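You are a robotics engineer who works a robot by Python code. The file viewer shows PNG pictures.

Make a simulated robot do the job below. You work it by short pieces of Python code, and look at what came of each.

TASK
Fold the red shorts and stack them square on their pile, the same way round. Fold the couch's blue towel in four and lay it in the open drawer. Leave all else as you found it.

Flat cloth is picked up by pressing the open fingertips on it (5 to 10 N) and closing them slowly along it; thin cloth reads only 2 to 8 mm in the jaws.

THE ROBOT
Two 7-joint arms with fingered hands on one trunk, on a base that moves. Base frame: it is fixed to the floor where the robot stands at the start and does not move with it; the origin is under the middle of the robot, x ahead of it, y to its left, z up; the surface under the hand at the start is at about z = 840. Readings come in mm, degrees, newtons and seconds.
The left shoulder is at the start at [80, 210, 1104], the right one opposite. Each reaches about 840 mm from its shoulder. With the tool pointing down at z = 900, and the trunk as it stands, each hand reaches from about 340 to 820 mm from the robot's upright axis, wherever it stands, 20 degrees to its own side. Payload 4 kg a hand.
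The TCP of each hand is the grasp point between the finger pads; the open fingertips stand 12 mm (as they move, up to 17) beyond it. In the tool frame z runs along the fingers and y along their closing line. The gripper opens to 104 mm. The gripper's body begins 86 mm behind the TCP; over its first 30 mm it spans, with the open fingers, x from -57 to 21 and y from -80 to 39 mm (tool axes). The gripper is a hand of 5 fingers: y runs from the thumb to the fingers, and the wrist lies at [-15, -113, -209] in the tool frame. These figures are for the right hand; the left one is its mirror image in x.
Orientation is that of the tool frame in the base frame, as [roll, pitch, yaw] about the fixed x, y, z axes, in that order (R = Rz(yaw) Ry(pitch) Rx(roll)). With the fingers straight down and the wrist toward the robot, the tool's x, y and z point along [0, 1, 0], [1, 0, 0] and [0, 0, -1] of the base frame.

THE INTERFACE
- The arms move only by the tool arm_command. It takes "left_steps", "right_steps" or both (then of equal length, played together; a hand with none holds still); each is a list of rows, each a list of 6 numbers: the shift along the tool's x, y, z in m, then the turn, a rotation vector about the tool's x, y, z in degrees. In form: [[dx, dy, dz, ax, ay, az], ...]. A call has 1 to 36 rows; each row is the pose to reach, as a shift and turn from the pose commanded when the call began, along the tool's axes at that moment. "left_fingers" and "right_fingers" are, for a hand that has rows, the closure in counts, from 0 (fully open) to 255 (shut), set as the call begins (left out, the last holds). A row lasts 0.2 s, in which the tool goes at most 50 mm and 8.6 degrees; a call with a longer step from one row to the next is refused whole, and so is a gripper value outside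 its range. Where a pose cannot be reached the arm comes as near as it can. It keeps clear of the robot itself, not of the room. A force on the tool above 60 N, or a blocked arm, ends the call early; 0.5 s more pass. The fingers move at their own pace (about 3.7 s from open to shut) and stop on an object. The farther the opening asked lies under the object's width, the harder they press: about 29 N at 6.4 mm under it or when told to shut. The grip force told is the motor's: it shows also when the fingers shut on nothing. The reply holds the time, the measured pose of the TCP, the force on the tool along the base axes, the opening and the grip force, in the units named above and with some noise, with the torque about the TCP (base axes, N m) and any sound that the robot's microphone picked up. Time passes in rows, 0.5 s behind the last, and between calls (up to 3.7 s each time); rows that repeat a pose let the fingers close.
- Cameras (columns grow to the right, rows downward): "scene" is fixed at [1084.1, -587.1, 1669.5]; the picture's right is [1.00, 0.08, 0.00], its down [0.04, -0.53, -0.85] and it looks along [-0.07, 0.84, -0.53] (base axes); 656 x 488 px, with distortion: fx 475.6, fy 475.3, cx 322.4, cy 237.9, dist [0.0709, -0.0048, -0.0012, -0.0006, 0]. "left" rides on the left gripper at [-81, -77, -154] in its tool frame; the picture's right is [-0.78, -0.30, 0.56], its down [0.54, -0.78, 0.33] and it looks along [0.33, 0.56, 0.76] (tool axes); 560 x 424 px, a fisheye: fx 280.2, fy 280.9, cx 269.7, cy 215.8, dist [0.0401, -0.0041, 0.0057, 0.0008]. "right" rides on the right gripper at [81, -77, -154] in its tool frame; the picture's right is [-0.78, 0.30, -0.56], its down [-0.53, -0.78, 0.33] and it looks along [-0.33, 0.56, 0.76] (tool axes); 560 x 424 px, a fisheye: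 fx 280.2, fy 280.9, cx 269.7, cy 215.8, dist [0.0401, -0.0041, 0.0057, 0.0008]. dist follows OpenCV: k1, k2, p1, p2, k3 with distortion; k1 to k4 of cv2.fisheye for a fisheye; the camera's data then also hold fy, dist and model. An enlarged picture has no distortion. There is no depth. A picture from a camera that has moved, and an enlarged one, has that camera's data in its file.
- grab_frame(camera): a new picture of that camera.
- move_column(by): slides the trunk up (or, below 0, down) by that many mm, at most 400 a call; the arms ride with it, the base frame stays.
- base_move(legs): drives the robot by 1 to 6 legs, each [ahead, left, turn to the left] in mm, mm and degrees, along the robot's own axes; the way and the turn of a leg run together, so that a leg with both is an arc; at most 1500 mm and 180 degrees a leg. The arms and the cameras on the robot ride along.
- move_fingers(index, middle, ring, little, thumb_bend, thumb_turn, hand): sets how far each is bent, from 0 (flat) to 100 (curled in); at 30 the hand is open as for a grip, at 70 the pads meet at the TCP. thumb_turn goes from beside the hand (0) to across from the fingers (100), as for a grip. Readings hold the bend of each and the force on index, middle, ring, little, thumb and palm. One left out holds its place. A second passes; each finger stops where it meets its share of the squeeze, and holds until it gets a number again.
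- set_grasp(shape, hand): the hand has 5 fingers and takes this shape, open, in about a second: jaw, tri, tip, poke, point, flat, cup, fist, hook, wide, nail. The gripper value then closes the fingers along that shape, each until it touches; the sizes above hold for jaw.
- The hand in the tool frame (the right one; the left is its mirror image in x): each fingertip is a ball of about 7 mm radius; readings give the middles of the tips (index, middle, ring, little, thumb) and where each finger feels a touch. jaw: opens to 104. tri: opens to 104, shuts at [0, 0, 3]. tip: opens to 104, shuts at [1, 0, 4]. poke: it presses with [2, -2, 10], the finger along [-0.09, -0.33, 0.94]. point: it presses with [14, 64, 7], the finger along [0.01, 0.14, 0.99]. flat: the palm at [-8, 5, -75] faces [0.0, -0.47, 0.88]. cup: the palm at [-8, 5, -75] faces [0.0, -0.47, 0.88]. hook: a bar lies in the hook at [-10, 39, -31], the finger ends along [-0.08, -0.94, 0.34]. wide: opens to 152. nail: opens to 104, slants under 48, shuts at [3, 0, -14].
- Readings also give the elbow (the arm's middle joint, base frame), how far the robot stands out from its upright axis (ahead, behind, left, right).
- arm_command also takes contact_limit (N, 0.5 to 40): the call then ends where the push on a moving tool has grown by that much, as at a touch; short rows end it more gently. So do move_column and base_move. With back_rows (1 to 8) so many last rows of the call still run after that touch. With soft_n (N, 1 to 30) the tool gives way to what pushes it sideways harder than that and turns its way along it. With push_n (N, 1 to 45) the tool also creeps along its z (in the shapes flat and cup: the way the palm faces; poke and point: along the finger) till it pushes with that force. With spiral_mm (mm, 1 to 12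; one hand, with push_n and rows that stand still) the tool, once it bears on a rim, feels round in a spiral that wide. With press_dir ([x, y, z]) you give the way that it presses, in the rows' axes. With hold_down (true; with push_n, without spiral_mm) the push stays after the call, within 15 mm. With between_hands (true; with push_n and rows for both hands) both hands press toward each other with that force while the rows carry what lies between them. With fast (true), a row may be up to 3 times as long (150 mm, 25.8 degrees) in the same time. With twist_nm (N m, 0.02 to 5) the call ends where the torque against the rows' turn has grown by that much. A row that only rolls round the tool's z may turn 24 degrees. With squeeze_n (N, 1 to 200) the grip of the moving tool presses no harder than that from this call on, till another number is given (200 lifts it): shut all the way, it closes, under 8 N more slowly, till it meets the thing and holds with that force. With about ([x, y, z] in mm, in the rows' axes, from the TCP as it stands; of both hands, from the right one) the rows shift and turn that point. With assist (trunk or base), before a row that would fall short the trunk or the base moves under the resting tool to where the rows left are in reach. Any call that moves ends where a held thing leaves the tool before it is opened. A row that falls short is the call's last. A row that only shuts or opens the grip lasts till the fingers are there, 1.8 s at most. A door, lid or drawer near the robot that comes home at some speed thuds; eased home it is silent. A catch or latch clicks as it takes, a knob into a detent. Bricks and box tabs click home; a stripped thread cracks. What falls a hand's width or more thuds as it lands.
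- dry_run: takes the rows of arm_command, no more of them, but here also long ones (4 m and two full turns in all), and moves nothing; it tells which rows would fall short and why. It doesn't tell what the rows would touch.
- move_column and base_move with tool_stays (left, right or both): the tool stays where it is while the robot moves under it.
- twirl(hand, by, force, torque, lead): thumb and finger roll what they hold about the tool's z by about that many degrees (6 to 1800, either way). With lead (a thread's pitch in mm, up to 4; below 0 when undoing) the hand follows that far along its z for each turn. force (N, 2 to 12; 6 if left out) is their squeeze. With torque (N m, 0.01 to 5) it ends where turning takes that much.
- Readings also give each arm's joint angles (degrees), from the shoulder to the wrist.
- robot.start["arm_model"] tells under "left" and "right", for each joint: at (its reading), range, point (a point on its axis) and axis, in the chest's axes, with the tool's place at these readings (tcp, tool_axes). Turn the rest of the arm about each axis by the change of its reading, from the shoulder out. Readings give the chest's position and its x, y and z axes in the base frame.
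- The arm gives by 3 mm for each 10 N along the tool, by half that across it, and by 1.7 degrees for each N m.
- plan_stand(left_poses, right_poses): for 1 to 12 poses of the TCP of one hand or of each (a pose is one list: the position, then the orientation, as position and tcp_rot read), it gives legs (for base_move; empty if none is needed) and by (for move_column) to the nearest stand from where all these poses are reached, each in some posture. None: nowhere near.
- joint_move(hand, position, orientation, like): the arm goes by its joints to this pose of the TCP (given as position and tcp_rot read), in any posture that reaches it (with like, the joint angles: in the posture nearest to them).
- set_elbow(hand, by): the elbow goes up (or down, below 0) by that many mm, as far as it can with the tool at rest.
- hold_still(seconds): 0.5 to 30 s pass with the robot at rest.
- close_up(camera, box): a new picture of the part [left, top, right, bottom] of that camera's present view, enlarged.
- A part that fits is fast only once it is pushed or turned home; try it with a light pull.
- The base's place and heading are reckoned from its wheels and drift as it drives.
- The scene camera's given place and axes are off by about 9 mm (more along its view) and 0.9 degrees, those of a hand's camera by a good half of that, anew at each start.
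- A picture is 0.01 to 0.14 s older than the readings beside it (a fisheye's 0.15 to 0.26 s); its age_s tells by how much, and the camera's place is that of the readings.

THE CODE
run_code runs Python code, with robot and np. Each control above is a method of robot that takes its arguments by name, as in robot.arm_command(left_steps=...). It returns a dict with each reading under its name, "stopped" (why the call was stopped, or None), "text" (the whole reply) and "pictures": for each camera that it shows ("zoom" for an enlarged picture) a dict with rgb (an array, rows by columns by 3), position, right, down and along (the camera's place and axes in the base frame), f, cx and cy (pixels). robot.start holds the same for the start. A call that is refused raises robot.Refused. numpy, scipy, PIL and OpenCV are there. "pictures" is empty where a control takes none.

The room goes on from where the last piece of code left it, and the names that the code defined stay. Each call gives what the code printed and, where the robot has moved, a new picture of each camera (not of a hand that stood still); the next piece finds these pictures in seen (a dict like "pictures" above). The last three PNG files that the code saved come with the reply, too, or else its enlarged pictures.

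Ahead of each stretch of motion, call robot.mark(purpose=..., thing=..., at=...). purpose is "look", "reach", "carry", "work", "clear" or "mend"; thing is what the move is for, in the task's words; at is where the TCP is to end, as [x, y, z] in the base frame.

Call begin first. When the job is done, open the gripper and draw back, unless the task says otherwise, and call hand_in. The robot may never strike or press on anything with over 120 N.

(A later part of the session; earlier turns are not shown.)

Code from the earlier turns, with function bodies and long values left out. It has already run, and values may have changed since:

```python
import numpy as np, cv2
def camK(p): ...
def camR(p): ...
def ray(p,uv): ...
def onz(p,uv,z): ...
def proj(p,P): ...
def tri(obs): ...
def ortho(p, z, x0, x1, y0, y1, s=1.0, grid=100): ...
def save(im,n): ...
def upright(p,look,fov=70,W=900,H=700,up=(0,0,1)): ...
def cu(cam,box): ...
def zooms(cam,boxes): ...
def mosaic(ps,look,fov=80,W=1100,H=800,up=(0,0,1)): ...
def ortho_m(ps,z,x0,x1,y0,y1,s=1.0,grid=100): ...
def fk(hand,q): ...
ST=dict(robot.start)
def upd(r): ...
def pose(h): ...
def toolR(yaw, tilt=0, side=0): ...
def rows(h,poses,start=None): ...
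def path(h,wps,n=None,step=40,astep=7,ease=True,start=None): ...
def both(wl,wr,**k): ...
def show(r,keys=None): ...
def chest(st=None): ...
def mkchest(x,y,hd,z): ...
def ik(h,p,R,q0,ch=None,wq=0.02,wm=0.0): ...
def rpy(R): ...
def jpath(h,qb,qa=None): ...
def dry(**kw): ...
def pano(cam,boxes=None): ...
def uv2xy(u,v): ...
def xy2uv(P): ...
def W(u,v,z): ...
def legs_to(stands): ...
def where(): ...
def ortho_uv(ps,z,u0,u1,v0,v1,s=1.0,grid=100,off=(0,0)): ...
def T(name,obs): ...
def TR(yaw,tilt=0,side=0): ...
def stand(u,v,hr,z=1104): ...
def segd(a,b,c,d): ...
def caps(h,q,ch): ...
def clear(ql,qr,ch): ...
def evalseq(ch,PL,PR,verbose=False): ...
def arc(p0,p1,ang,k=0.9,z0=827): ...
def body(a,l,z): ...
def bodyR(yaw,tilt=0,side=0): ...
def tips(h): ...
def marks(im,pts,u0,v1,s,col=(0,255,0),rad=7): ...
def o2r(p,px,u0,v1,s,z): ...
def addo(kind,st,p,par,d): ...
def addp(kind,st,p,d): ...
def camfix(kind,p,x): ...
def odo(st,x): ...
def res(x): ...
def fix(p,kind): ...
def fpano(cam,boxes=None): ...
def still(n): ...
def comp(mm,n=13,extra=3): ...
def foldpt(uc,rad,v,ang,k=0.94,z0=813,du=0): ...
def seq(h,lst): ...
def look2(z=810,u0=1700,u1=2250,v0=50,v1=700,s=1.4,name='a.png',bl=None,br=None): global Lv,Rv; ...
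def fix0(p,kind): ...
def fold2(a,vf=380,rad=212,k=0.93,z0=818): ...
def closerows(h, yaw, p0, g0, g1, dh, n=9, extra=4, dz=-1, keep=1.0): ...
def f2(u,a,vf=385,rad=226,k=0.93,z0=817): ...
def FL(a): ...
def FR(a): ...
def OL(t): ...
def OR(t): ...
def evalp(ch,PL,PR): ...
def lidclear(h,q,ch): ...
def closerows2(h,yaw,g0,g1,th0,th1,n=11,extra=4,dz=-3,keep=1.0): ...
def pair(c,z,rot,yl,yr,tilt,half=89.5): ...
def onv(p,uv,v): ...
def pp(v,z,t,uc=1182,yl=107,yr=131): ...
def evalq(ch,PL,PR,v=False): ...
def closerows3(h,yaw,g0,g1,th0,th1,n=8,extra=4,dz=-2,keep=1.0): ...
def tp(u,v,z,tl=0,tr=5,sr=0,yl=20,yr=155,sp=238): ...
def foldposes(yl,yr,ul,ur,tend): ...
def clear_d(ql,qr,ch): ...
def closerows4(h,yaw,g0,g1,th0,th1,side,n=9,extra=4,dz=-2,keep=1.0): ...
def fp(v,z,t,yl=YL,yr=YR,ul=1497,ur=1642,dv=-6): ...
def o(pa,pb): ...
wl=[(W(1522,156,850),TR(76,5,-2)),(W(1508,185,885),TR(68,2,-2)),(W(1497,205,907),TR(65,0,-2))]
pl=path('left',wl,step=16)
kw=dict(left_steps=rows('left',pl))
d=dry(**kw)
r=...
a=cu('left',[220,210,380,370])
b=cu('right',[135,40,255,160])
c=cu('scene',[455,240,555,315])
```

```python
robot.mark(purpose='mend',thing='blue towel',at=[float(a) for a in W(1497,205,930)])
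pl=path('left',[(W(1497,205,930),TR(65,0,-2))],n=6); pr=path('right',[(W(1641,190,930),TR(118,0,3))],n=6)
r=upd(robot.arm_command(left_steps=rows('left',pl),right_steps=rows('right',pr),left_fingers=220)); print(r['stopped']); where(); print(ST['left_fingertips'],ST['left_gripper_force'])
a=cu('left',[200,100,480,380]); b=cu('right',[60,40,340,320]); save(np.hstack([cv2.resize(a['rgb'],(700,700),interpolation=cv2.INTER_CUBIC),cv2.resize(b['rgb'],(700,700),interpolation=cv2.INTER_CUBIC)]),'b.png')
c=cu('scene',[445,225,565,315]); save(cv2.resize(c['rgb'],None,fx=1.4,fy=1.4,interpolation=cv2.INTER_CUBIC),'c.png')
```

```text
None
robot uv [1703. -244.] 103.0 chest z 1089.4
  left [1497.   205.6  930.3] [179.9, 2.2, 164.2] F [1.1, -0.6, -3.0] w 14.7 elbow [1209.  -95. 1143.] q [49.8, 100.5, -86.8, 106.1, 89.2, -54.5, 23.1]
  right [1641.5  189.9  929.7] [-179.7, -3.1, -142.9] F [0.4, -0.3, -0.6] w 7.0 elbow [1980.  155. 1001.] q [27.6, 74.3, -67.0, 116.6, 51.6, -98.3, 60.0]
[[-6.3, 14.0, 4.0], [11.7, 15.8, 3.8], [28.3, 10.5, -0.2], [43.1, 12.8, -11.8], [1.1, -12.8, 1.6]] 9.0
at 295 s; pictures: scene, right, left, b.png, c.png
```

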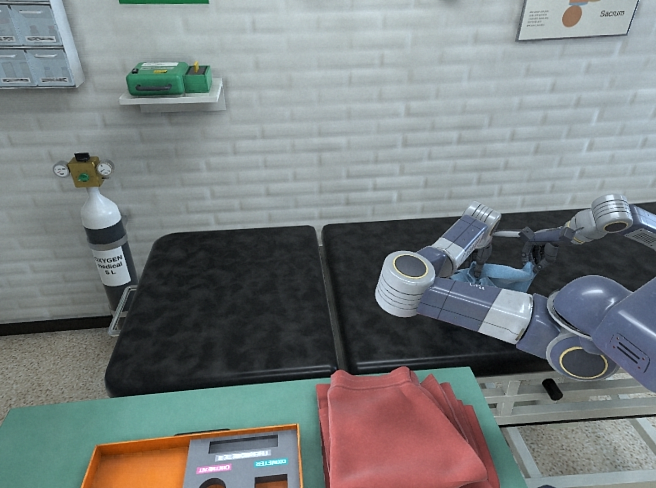

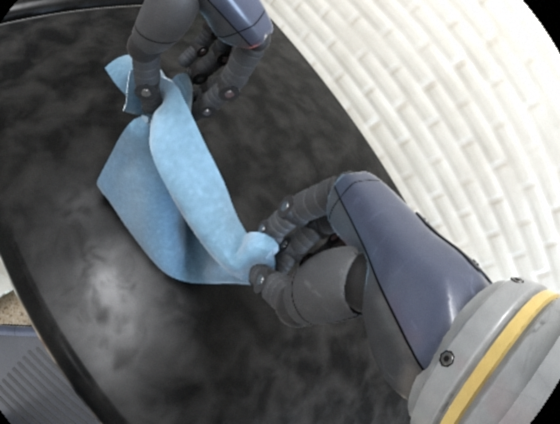

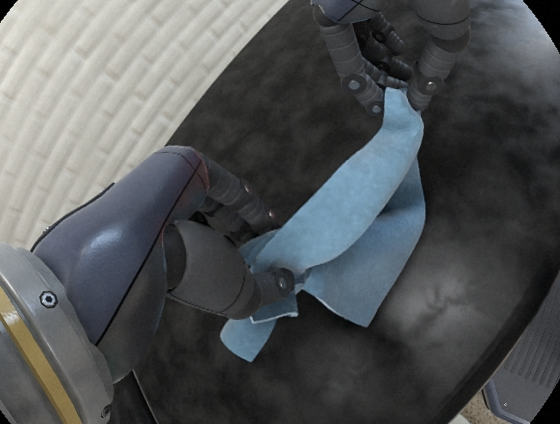

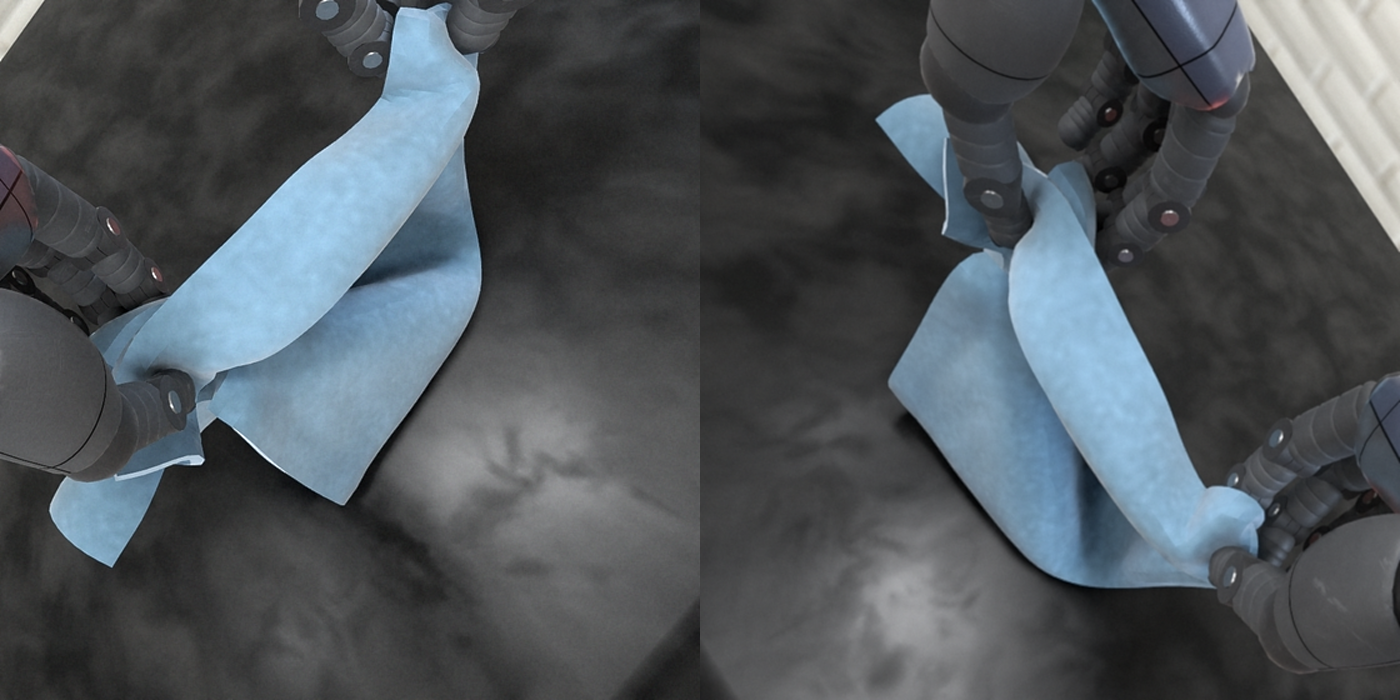

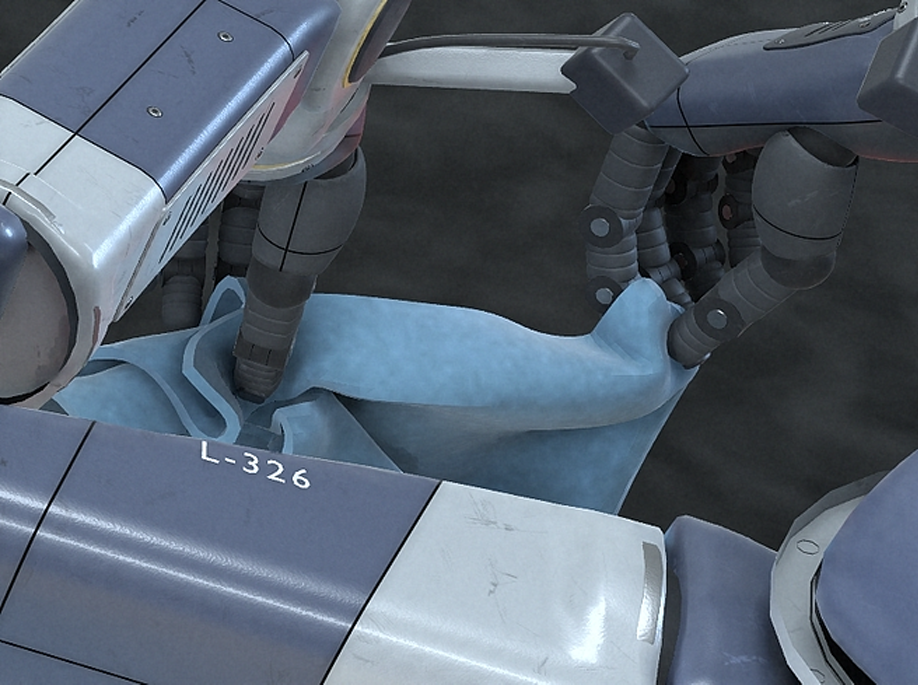

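```python
def shots(bl=[200,100,480,380],br=[60,40,340,320],bs=[445,215,565,315]):
    a=cu('left',bl); b=cu('right',br); save(np.hstack([cv2.resize(a['rgb'],(700,700),interpolation=cv2.INTER_CUBIC),cv2.resize(b['rgb'],(700,700),interpolation=cv2.INTER_CUBIC)]),'b.png')
    c=cu('scene',bs); save(cv2.resize(c['rgb'],None,fx=1.4,fy=1.4,interpolation=cv2.INTER_CUBIC),'c.png'); return a,b,c
r=upd(robot.arm_command(left_steps=still(3),left_fingers=209)); print(r['stopped']); where(); print(ST['left_fingertips'],ST['left_gripper_force'])
_=shots()
```

```text
None
robot uv [1703. -244.] 103.0 chest z 1089.4
  left [1497.1  205.6  929.9] [180.0, 2.2, 164.2] F [0.8, -0.7, -2.5] w 20.6 elbow [1209.  -95. 1143.] q [49.8, 100.5, -86.9, 106.0, 89.1, -54.5, 23.2]
  right [1641.5  189.9  929.5] [-179.7, -3.1, -142.9] F [0.4, -0.1, -0.5] w 7.0 elbow [1980.  155. 1001.] q [27.6, 74.2, -67.1, 116.6, 51.6, -98.3, 60.0]
[[-5.8, 16.9, 4.1], [10.6, 17.0, 4.1], [27.7, 16.8, -0.7], [43.2, 19.3, -11.0], [0.0, -17.3, 2.5]] 7.9
at 297 s; pictures: scene, left, b.png, c.png
```

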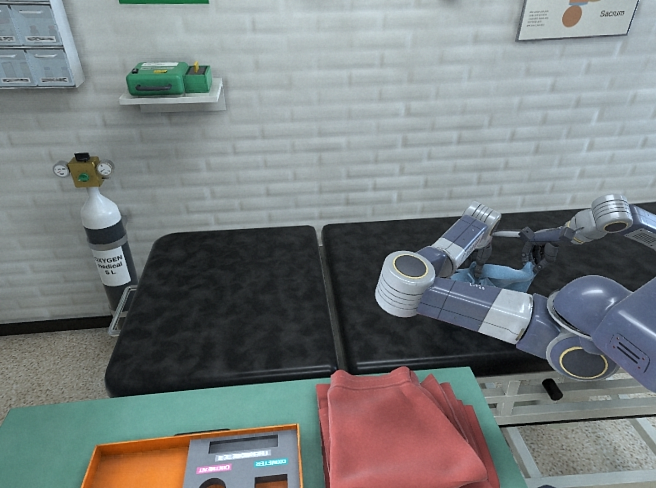

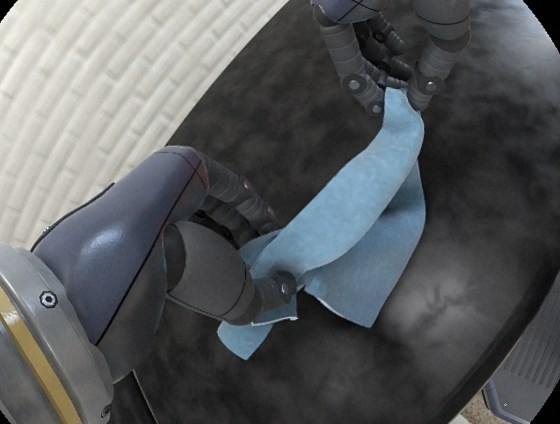

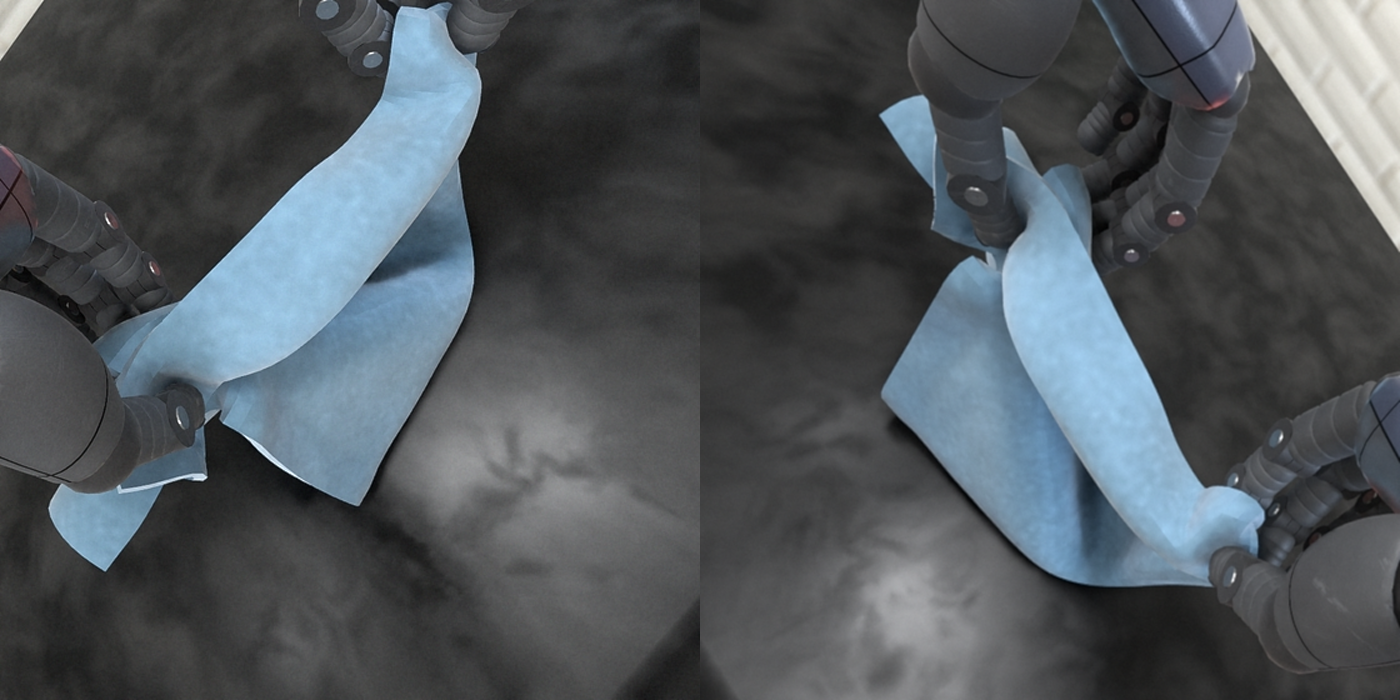

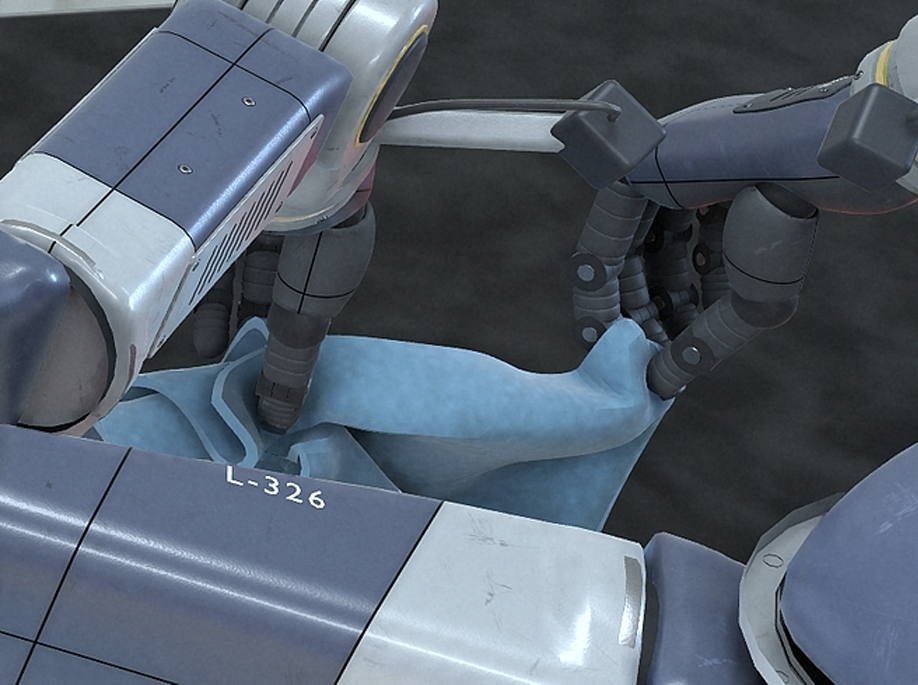

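```python
a=cu('left',[255,245,345,335]); b=cu('right',[110,65,200,155]); save(np.hstack([cv2.resize(a['rgb'],(700,700),interpolation=cv2.INTER_CUBIC),cv2.resize(b['rgb'],(700,700),interpolation=cv2.INTER_CUBIC)]),'b.png')
c=cu('scene',[452,258,502,296]); im=c['rgb'].astype(float); im=np.clip((im/255)**0.8*1.25*255,0,255).astype(np.uint8); save(cv2.resize(im,None,fx=1.6,fy=1.6,interpolation=cv2.INTER_CUBIC),'c.png')
```

```text
at 297 s; pictures: b.png, c.png
```

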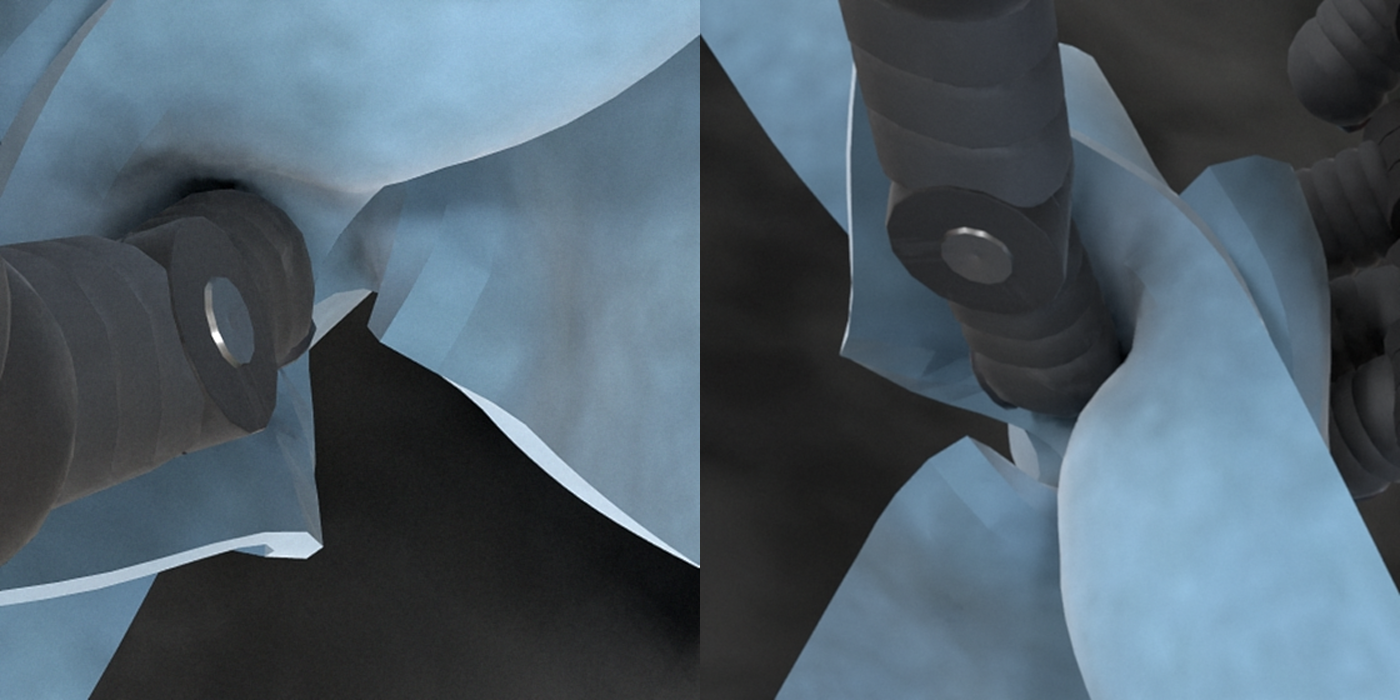

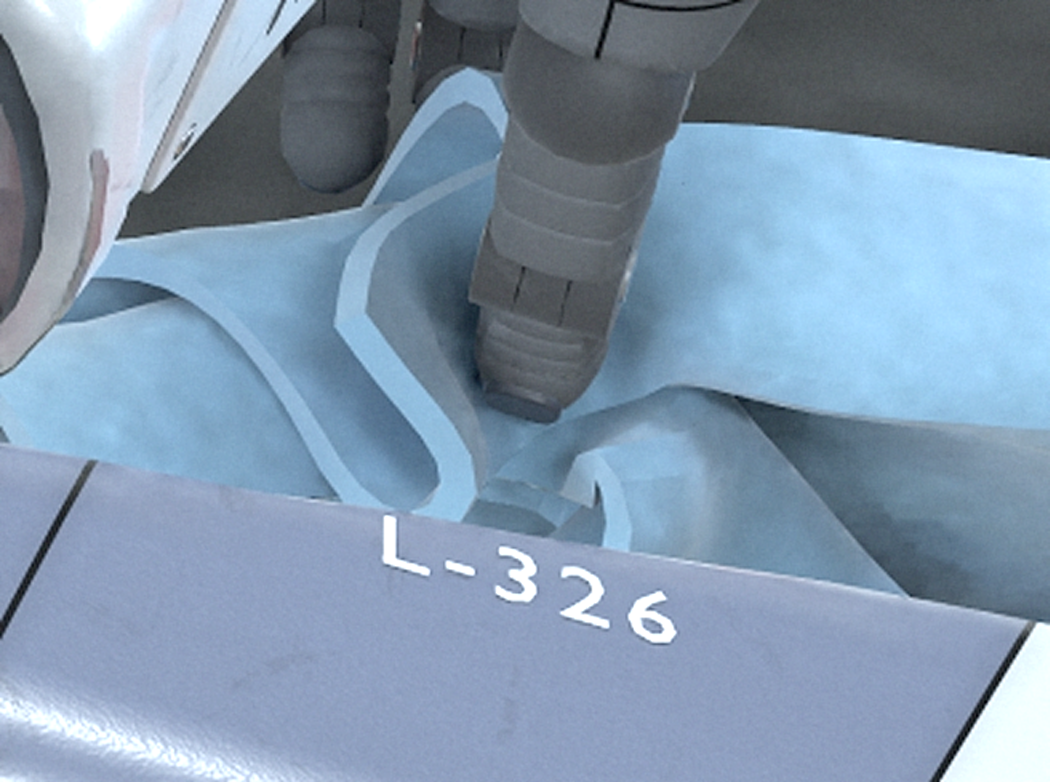

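```python
r=upd(robot.arm_command(left_steps=still(3),left_fingers=199)); print(r['stopped']); where(); print(ST['left_fingertips'],ST['left_gripper_force'])
_=shots()
```

```text
None
robot uv [1703. -244.] 103.0 chest z 1089.4
  left [1497.   205.6  930.1] [180.0, 2.2, 164.2] F [0.7, -0.6, -2.7] w 23.4 elbow [1209.  -95. 1143.] q [49.8, 100.5, -86.9, 106.0, 89.2, -54.5, 23.2]
  right [1641.5  189.9  929.4] [-179.7, -3.0, -142.9] F [0.7, -0.2, -0.5] w 7.0 elbow [1980.  155. 1001.] q [27.6, 74.2, -67.1, 116.6, 51.6, -98.3, 59.9]
[[-5.8, 18.6, 3.2], [11.4, 18.8, 4.3], [28.2, 19.7, 0.1], [41.5, 21.4, -11.9], [-0.3, -19.6, 3.8]] 0.0
at 299 s; pictures: scene, b.png, c.png
```

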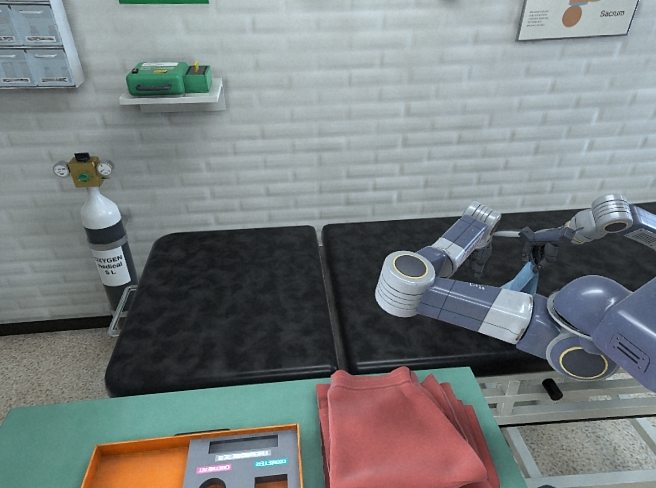

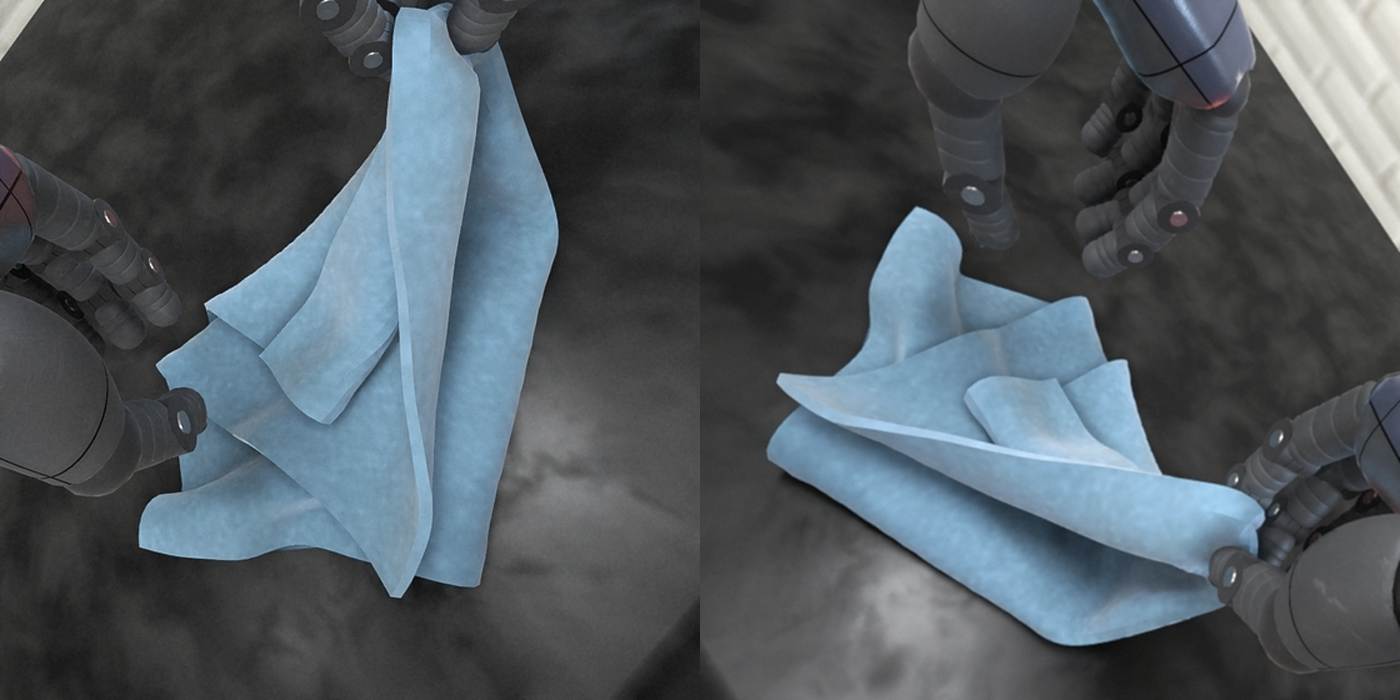

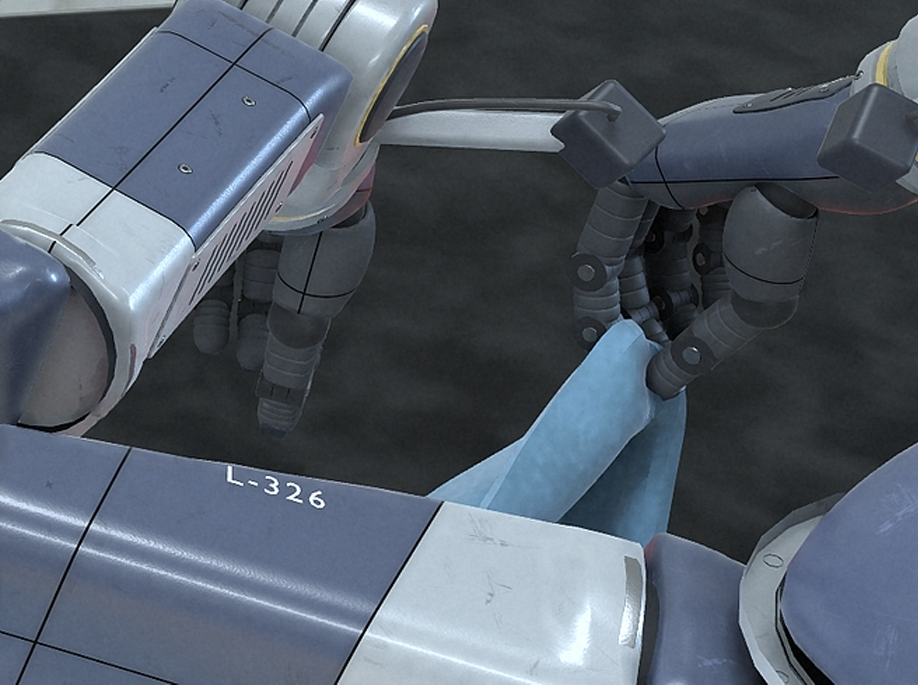

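```python
look2(808,1380,1730,40,380,1.9)
A=fix(_[0],'left'); B=fix(_[1],'right'); sa=700/_[0]['rgb'].shape[0]; sb=700/_[1]['rgb'].shape[0]
T('fold1 near end',o((480,586),(768-700,452)))
T('L3 corner',o((397,597),(778-700,376)))
T('L2 corner',o((140,547),(917-700,207)))
ch=chest()
for p in [(1810,260,850),(1790,250,830),(1760,300,1040),(1760,400,1010),(1760,220,825)]:
    for y in (60,75,90,105):
        s=ik('right',W(*p),TR(y,0),ST['right_joint angles'],ch,wm=.6); print(p,y,s['q'],s['err'],s['margin'],xy2uv(s['elbow']).round())
```

```text
fold1 near end [1501.   99.  825.] [0.0, 0.0]
L3 corner [1479.  115.  842.] [0.5, 0.5]
L2 corner [1405.  206.  835.] [0.3, 0.3]
(1810, 260, 850) 60 [  44.3   68.8  -82.5  112.7   34.4 -112.3   95.2] 0.0 2.7 [2053.  111.  978.]
(1810, 260, 850) 75 [  51.1   67.3  -82.9  116.6   34.1 -102.5   79.9] 0.0 12.5 [2076.   88.  971.]
(1810, 260, 850) 90 [ 57.9  65.8 -82.7 118.5  37.1 -91.9  63.2] 0.0 23.1 [2098.   63.  964.]
(1810, 260, 850) 105 [ 63.7  64.4 -81.5 118.   43.8 -82.5  44.4] 0.0 29.0 [2112.   39.  956.]
(1790, 250, 830) 60 [  40.9   65.9  -85.2  112.1   31.3 -112.8   98.8] 0.0 2.2 [2036.  116.  965.]
(1790, 250, 830) 75 [  47.9   65.   -86.6  116.3   30.5 -102.8   84.1] 0.0 12.2 [2062.   96.  961.]
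(1790, 250, 830) 90 [ 55.2  64.3 -87.2 118.7  33.  -91.6  68.1] 0.0 23.4 [2087.   70.  958.]
(1790, 250, 830) 105 [ 61.6  63.7 -86.9 118.7  39.3 -81.   50. ] 0.0 28.3 [2105.   46.  955.]
(1760, 300, 1040) 60 [  31.9  106.5  -72.1   91.4   68.8 -114.    93.7] 0.0 1.0 [2002.  152. 1168.]
(1760, 300, 1040) 75 [  33.7   97.   -61.8   95.9   59.9 -114.    76.3] 0.0 1.0 [2013.  157. 1116.]
(1760, 300, 1040) 90 [  37.5   93.3  -57.6   98.4   61.  -107.8   61. ] 0.0 7.2 [2030.  150. 1095.]
(1760, 300, 1040) 105 [  40.5   89.7  -53.8   98.8   64.5 -102.1   44.8] 0.0 12.9 [2043.  142. 1076.]
(1760, 400, 1010) 60 [  23.8   93.7  -67.    71.2   46.6 -108.4   75.9] 0.0 6.6 [1966.  175. 1101.]
(1760, 400, 1010) 75 [  28.6   91.7  -64.2   76.1   48.7 -101.6   62.9] 0.0 13.4 [1989.  168. 1089.]
(1760, 400, 1010) 90 [ 32.5  89.4 -61.2  78.6  52.5 -95.1  48.2] 0.0 19.9 [2008.  161. 1076.]
(1760, 400, 1010) 105 [ 35.2  87.1 -58.   78.5  58.  -89.8  31.7] 0.0 25.2 [2020.  154. 1063.]
(1760, 220, 825) 60 [  34.3   71.3  -90.8  113.8   38.3 -114.   112.1] 0.0 1.0 [2013.  141.  993.]
(1760, 220, 825) 75 [  41.2   64.6  -88.7  118.6   29.7 -107.9   92.1] 0.0 7.1 [2037.  113.  960.]
(1760, 220, 825) 90 [ 48.9  64.1 -90.1 121.8  30.5 -96.6  76.6] 0.0 18.4 [2066.   91.  958.]
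(1760, 220, 825) 105 [ 56.4  63.9 -90.4 122.7  35.2 -84.8  59.4] 0.0 24.3 [2090.   66.  957.]
at 299 s; pictures: a.png
```

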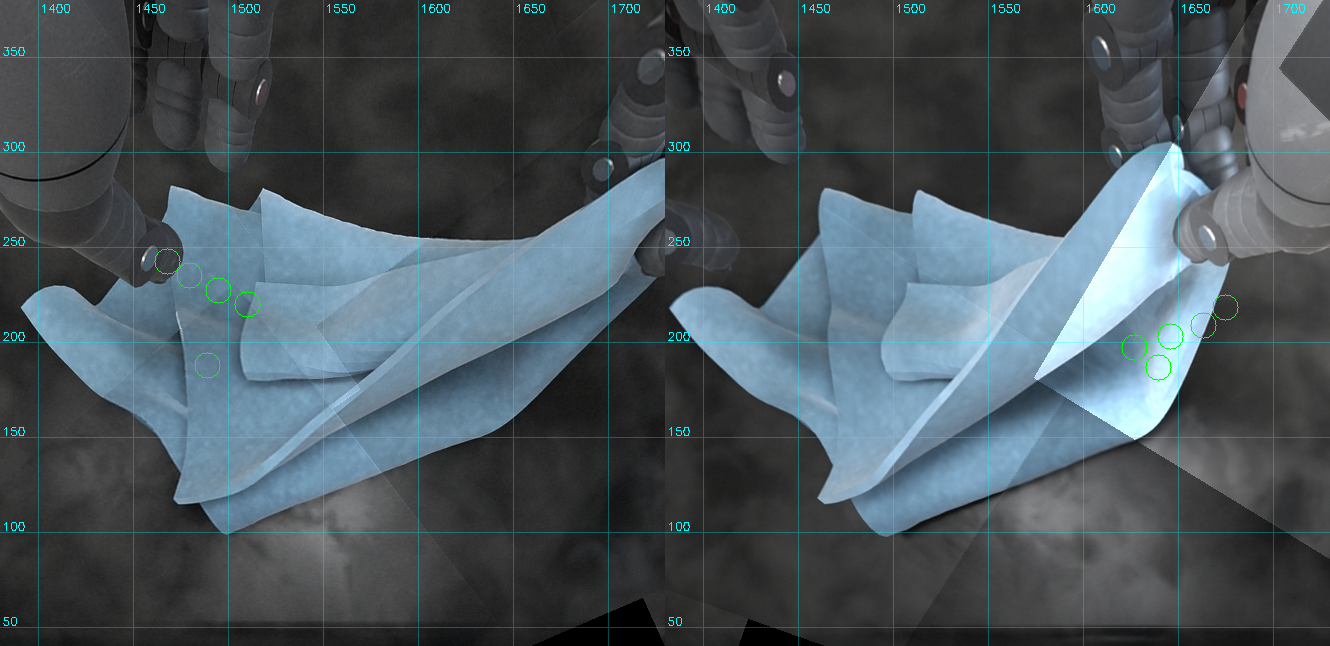

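```python
wr=[(W(1720,222,915),TR(110,0,2)),(W(1780,255,880),TR(103,0,1)),(W(1820,277,850),TR(98,0,0))]
wl=[(W(1515,203,925),TR(70,0,-1)),(W(1550,200,915),TR(80,0,0)),(W(1585,195,905),TR(88,0,0))]
kw=both(wl,wr,step=18); d=dry(**kw); print(len(kw['left_steps']),d)
if d.startswith('every'):
    robot.mark(purpose='mend',thing='blue towel',at=[float(a) for a in wr[-1][0]])
    r=upd(robot.arm_command(left_fingers=125,**kw)); print(r['stopped']); where()
    look2(810,1480,1880,60,420,1.7)
    _=shots([170,60,520,410],[0,40,340,380],[470,215,630,335])
```

```text
15 every row is in reach
None
robot uv [1703. -244.] 103.0 chest z 1089.1
  left [1585.3  194.7  905.5] [-179.8, 0.1, -172.9] F [0.0, 0.0, -1.9] w 52.5 elbow [1.279e+03 1.000e+00 1.154e+03] q [26.5, 102.3, -92.3, 111.4, 64.6, -72.2, 77.0]
  right [1820.5  276.8  849. ] [179.9, -0.4, -163.2] F [0.5, 0.6, -0.9] w 7.0 elbow [2100.   39.  941.] q [62.0, 61.3, -78.3, 115.8, 39.3, -86.6, 47.2]
at 303 s; pictures: scene, right, left, a.png, b.png, c.png
```

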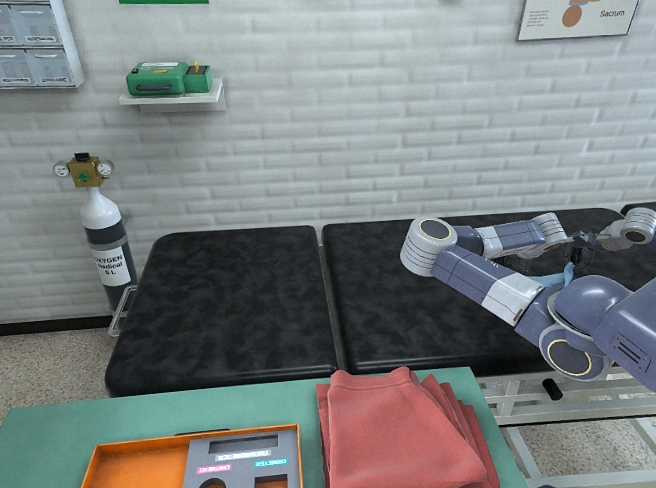

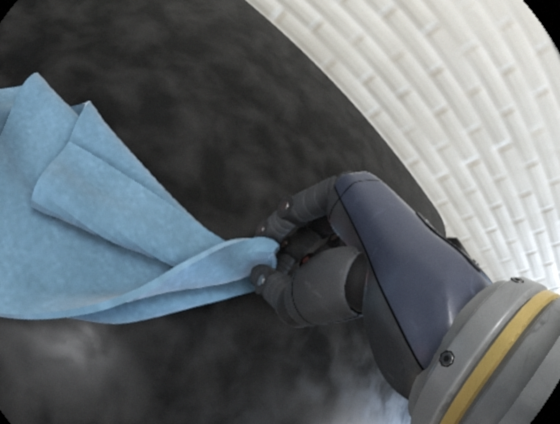

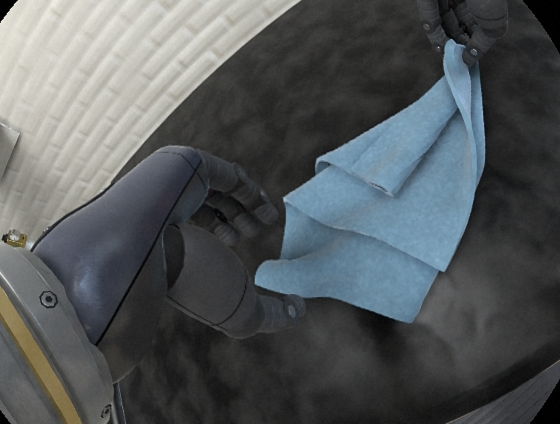

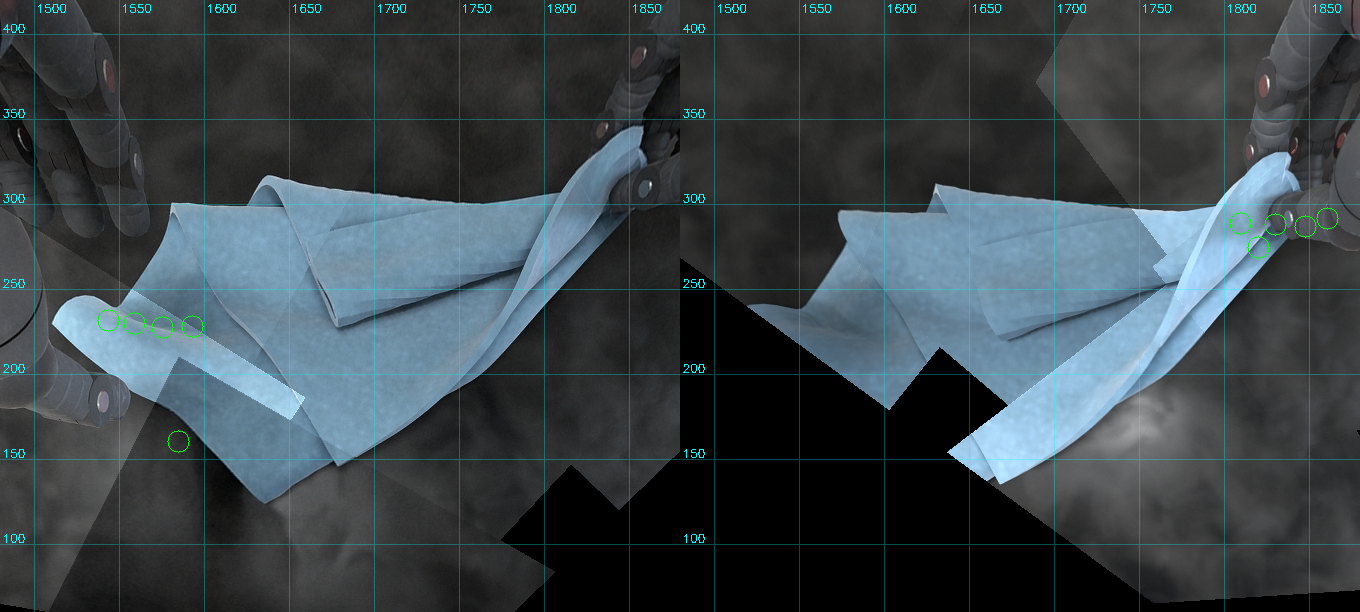

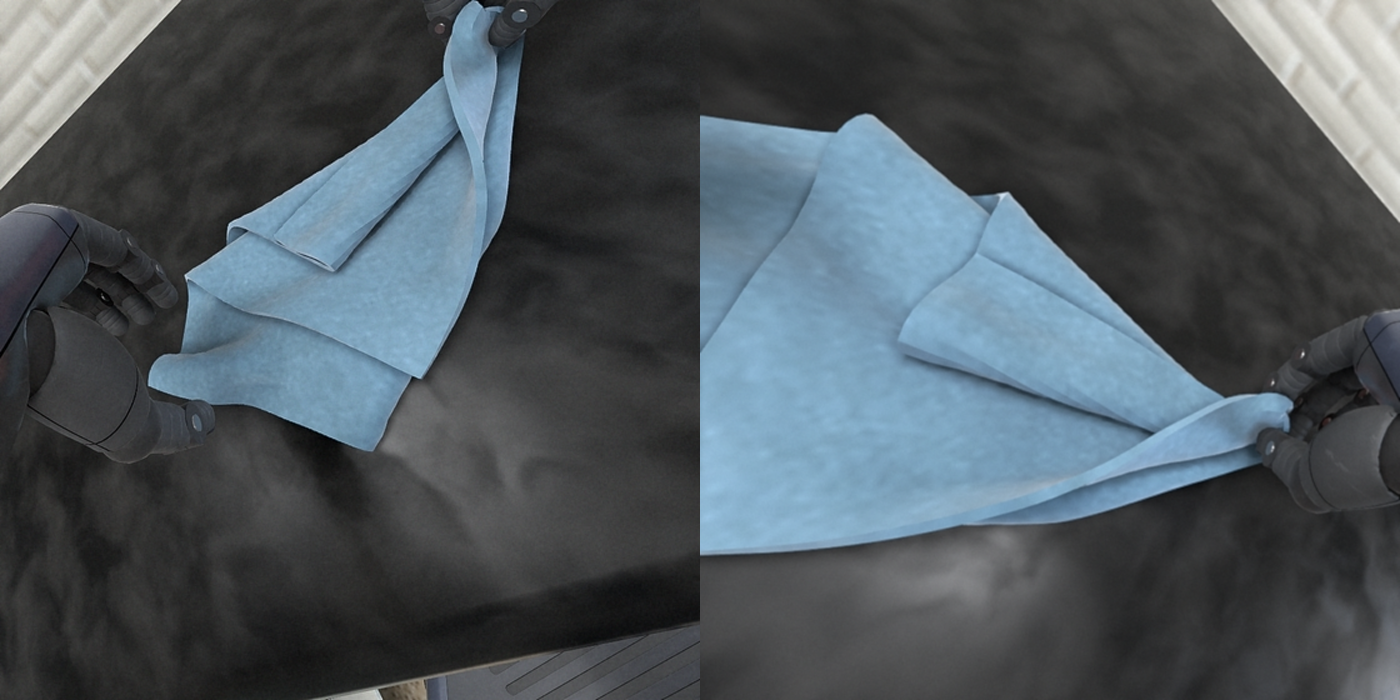

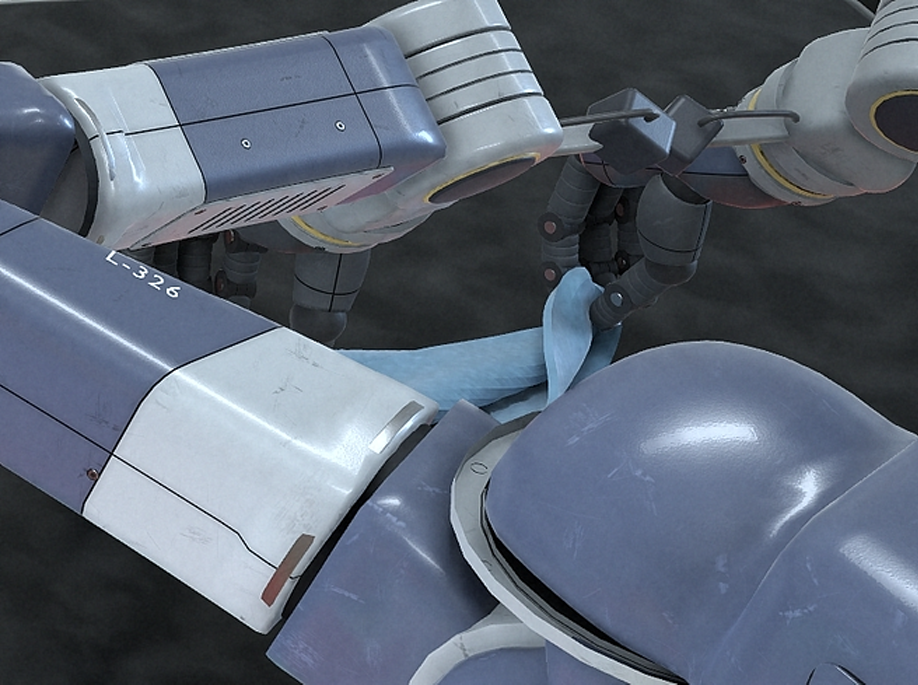

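```python
yl=105; dy=np.array([np.cos(np.radians(yl)),np.sin(np.radians(yl))])
thumb=np.array([1653,120]); g=thumb+29*dy; print(g)
wl=[(W(1620,165,880),TR(98,3,0)),(W(*g,850),TR(yl,6,0)),(W(*g,830),TR(yl,7,0))]
wr=[(W(1822,278,850),TR(112,0,2))]
kw=both(wl,wr,step=14,astep=4); d=dry(**kw); print(len(kw['left_steps']),d)
print(evalq(chest(),[wl[-1],(W(*g,812),TR(yl,10))],[wr[0]]*2,True))
if d.startswith('every'):
    robot.mark(purpose='mend',thing='blue towel',at=[float(a) for a in W(*g,816)])
    r=upd(robot.arm_command(left_fingers=148,**kw)); print(r['stopped']); where(); print(xy2uv(tips('left')).round())
    look2(811,1560,1780,80,260,3)
    a=cu('left',[190,150,400,360]); save(a['rgb'],'b.png')
```

```text
[1645.49424769  148.01184896]
11 every row is in reach
[   5.9   74.9  -95.5  113.5   31.5 -104.6  104.1] 0.0 [1370.   56. 1013.] | [ 68.4  84.1 -93.  112.8  60.9 -59.3  42.5] 0.0 [2149.   37. 1058.] 61
[   5.4   72.5 -100.1  113.2   25.4 -104.2  106.8] 0.0 [1373.   55. 1003.] | [ 68.4  83.8 -92.8 112.8  60.8 -59.5  42.3] 0.0 [2149.   36. 1057.] 75
{'err': 0, 'el': 99.0, 'clear': 61, 'marg': 10.4}
None
robot uv [1703. -244.] 103.0 chest z 1090.1
  left [1645.3  148.4  829.3] [173.0, 0.1, -156.0] F [1.5, -0.7, -0.3] w 43.8 elbow [1385.   72. 1113.] q [1.7, 93.2, -107.8, 113.5, 46.1, -92.9, 119.3]
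  right [1821.2  277.9  850.6] [-179.9, -1.7, -148.8] F [-0.7, -0.1, -0.9] w 7.0 elbow [2114.   23.  946.] q [66.8, 62.1, -77.5, 113.1, 50.9, -77.8, 29.0]
[[1643.  179.  829.]
 [1626.  174.  829.]
 [1612.  170.  833.]
 [1596.  166.  845.]
 [1653.  120.  822.]]
at 306 s; pictures: scene, right, left, a.png, b.png
```

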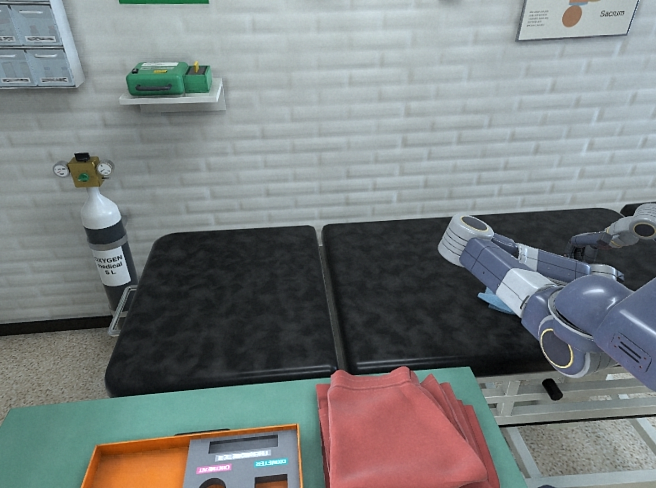

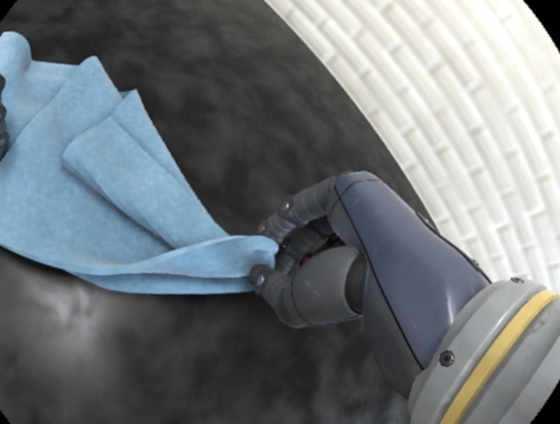

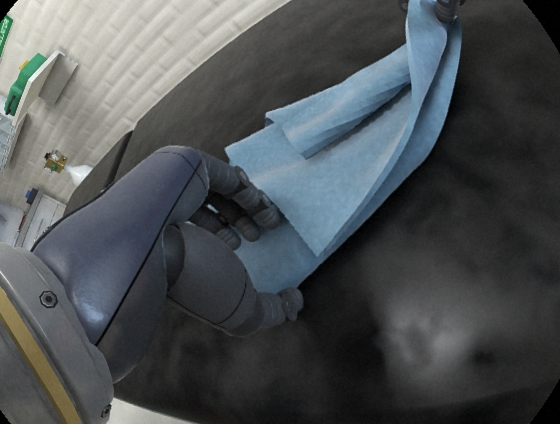

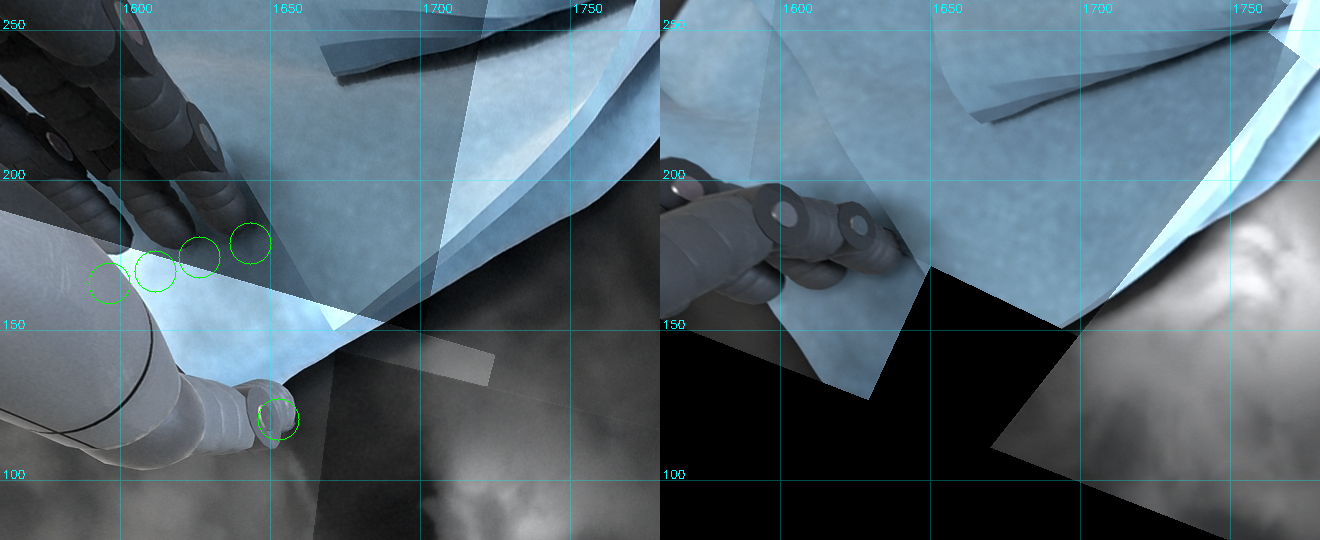

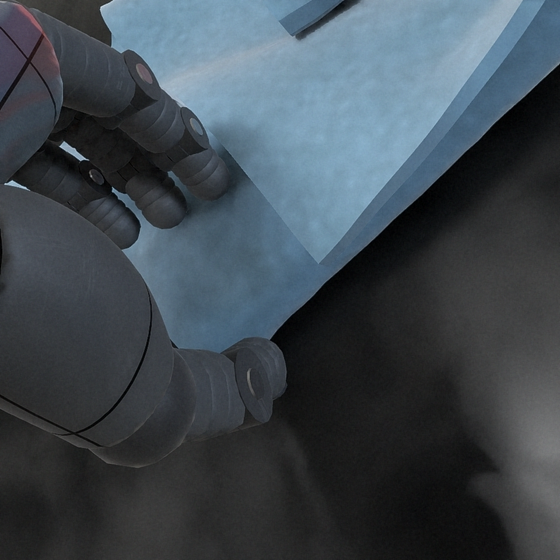

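```python
pl=[(W(1642,146,826),TR(yl,7,0))]*7
r=upd(robot.arm_command(left_steps=rows('left',pl),push_n=6)); print(r['stopped']); where(); print(xy2uv(tips('left')).round(),ST['left_finger forces'])
pl=closerows4('left',yl,29,12,7,11,0,n=7,keep=0.6)
kw=dict(left_steps=rows('left',pl)); d=dry(**kw); print(d)
if ST['left_position'][2]<821 and d.startswith('every'):
    r=upd(robot.arm_command(left_fingers=255,push_n=7,**kw)); print(r['stopped']); where(); print(xy2uv(tips('left')).round(),ST['left_fingertips'])
a=cu('left',[190,150,400,360]); b=cu('right',[0,60,200,260]); save(np.hstack([a['rgb'],b['rgb']]),'b.png')
```

```text
None
robot uv [1703. -244.] 103.0 chest z 1090.2
  left [1642.1  147.4  817.4] [172.5, 0.2, -156.1] F [3.0, -1.3, 5.2] w 43.8 elbow [1384.   72. 1105.] q [2.0, 91.4, -109.8, 113.6, 43.3, -92.4, 120.4]
  right [1821.1  277.5  850.7] [-179.9, -1.7, -148.8] F [-0.4, 0.0, -0.9] w 7.0 elbow [2114.   23.  946.] q [66.7, 62.0, -77.6, 113.0, 50.9, -77.7, 29.0]
[[1641.  176.  817.]
 [1624.  172.  818.]
 [1608.  169.  822.]
 [1593.  165.  834.]
 [1649.  119.  810.]] [0.0, 0.0, 0.0, 0.0, 0.0, 0.0]
every row is in reach
None
robot uv [1703. -244.] 103.0 chest z 1090.1
  left [1639.3  157.   818.1] [169.1, -0.2, -156.0] F [0.1, -1.3, 6.6] w 5.6 elbow [1390.   75. 1104.] q [1.0, 91.2, -111.5, 113.0, 40.1, -93.8, 121.5]
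  right [1821.2  277.7  850.7] [-179.9, -1.7, -148.8] F [-0.6, 0.0, -0.9] w 7.0 elbow [2114.   23.  946.] q [66.7, 62.1, -77.5, 113.0, 50.9, -77.8, 29.0]
[[1641.  175.  818.]
 [1624.  169.  817.]
 [1610.  158.  820.]
 [1596.  153.  832.]
 [1638.  157.  816.]] [[-5.7, 16.3, 3.3], [11.3, 15.0, 4.2], [28.1, 9.1, 0.3], [42.8, 10.2, -12.2], [1.3, -0.4, 2.0]]
at 311 s; pictures: scene, left, b.png
```

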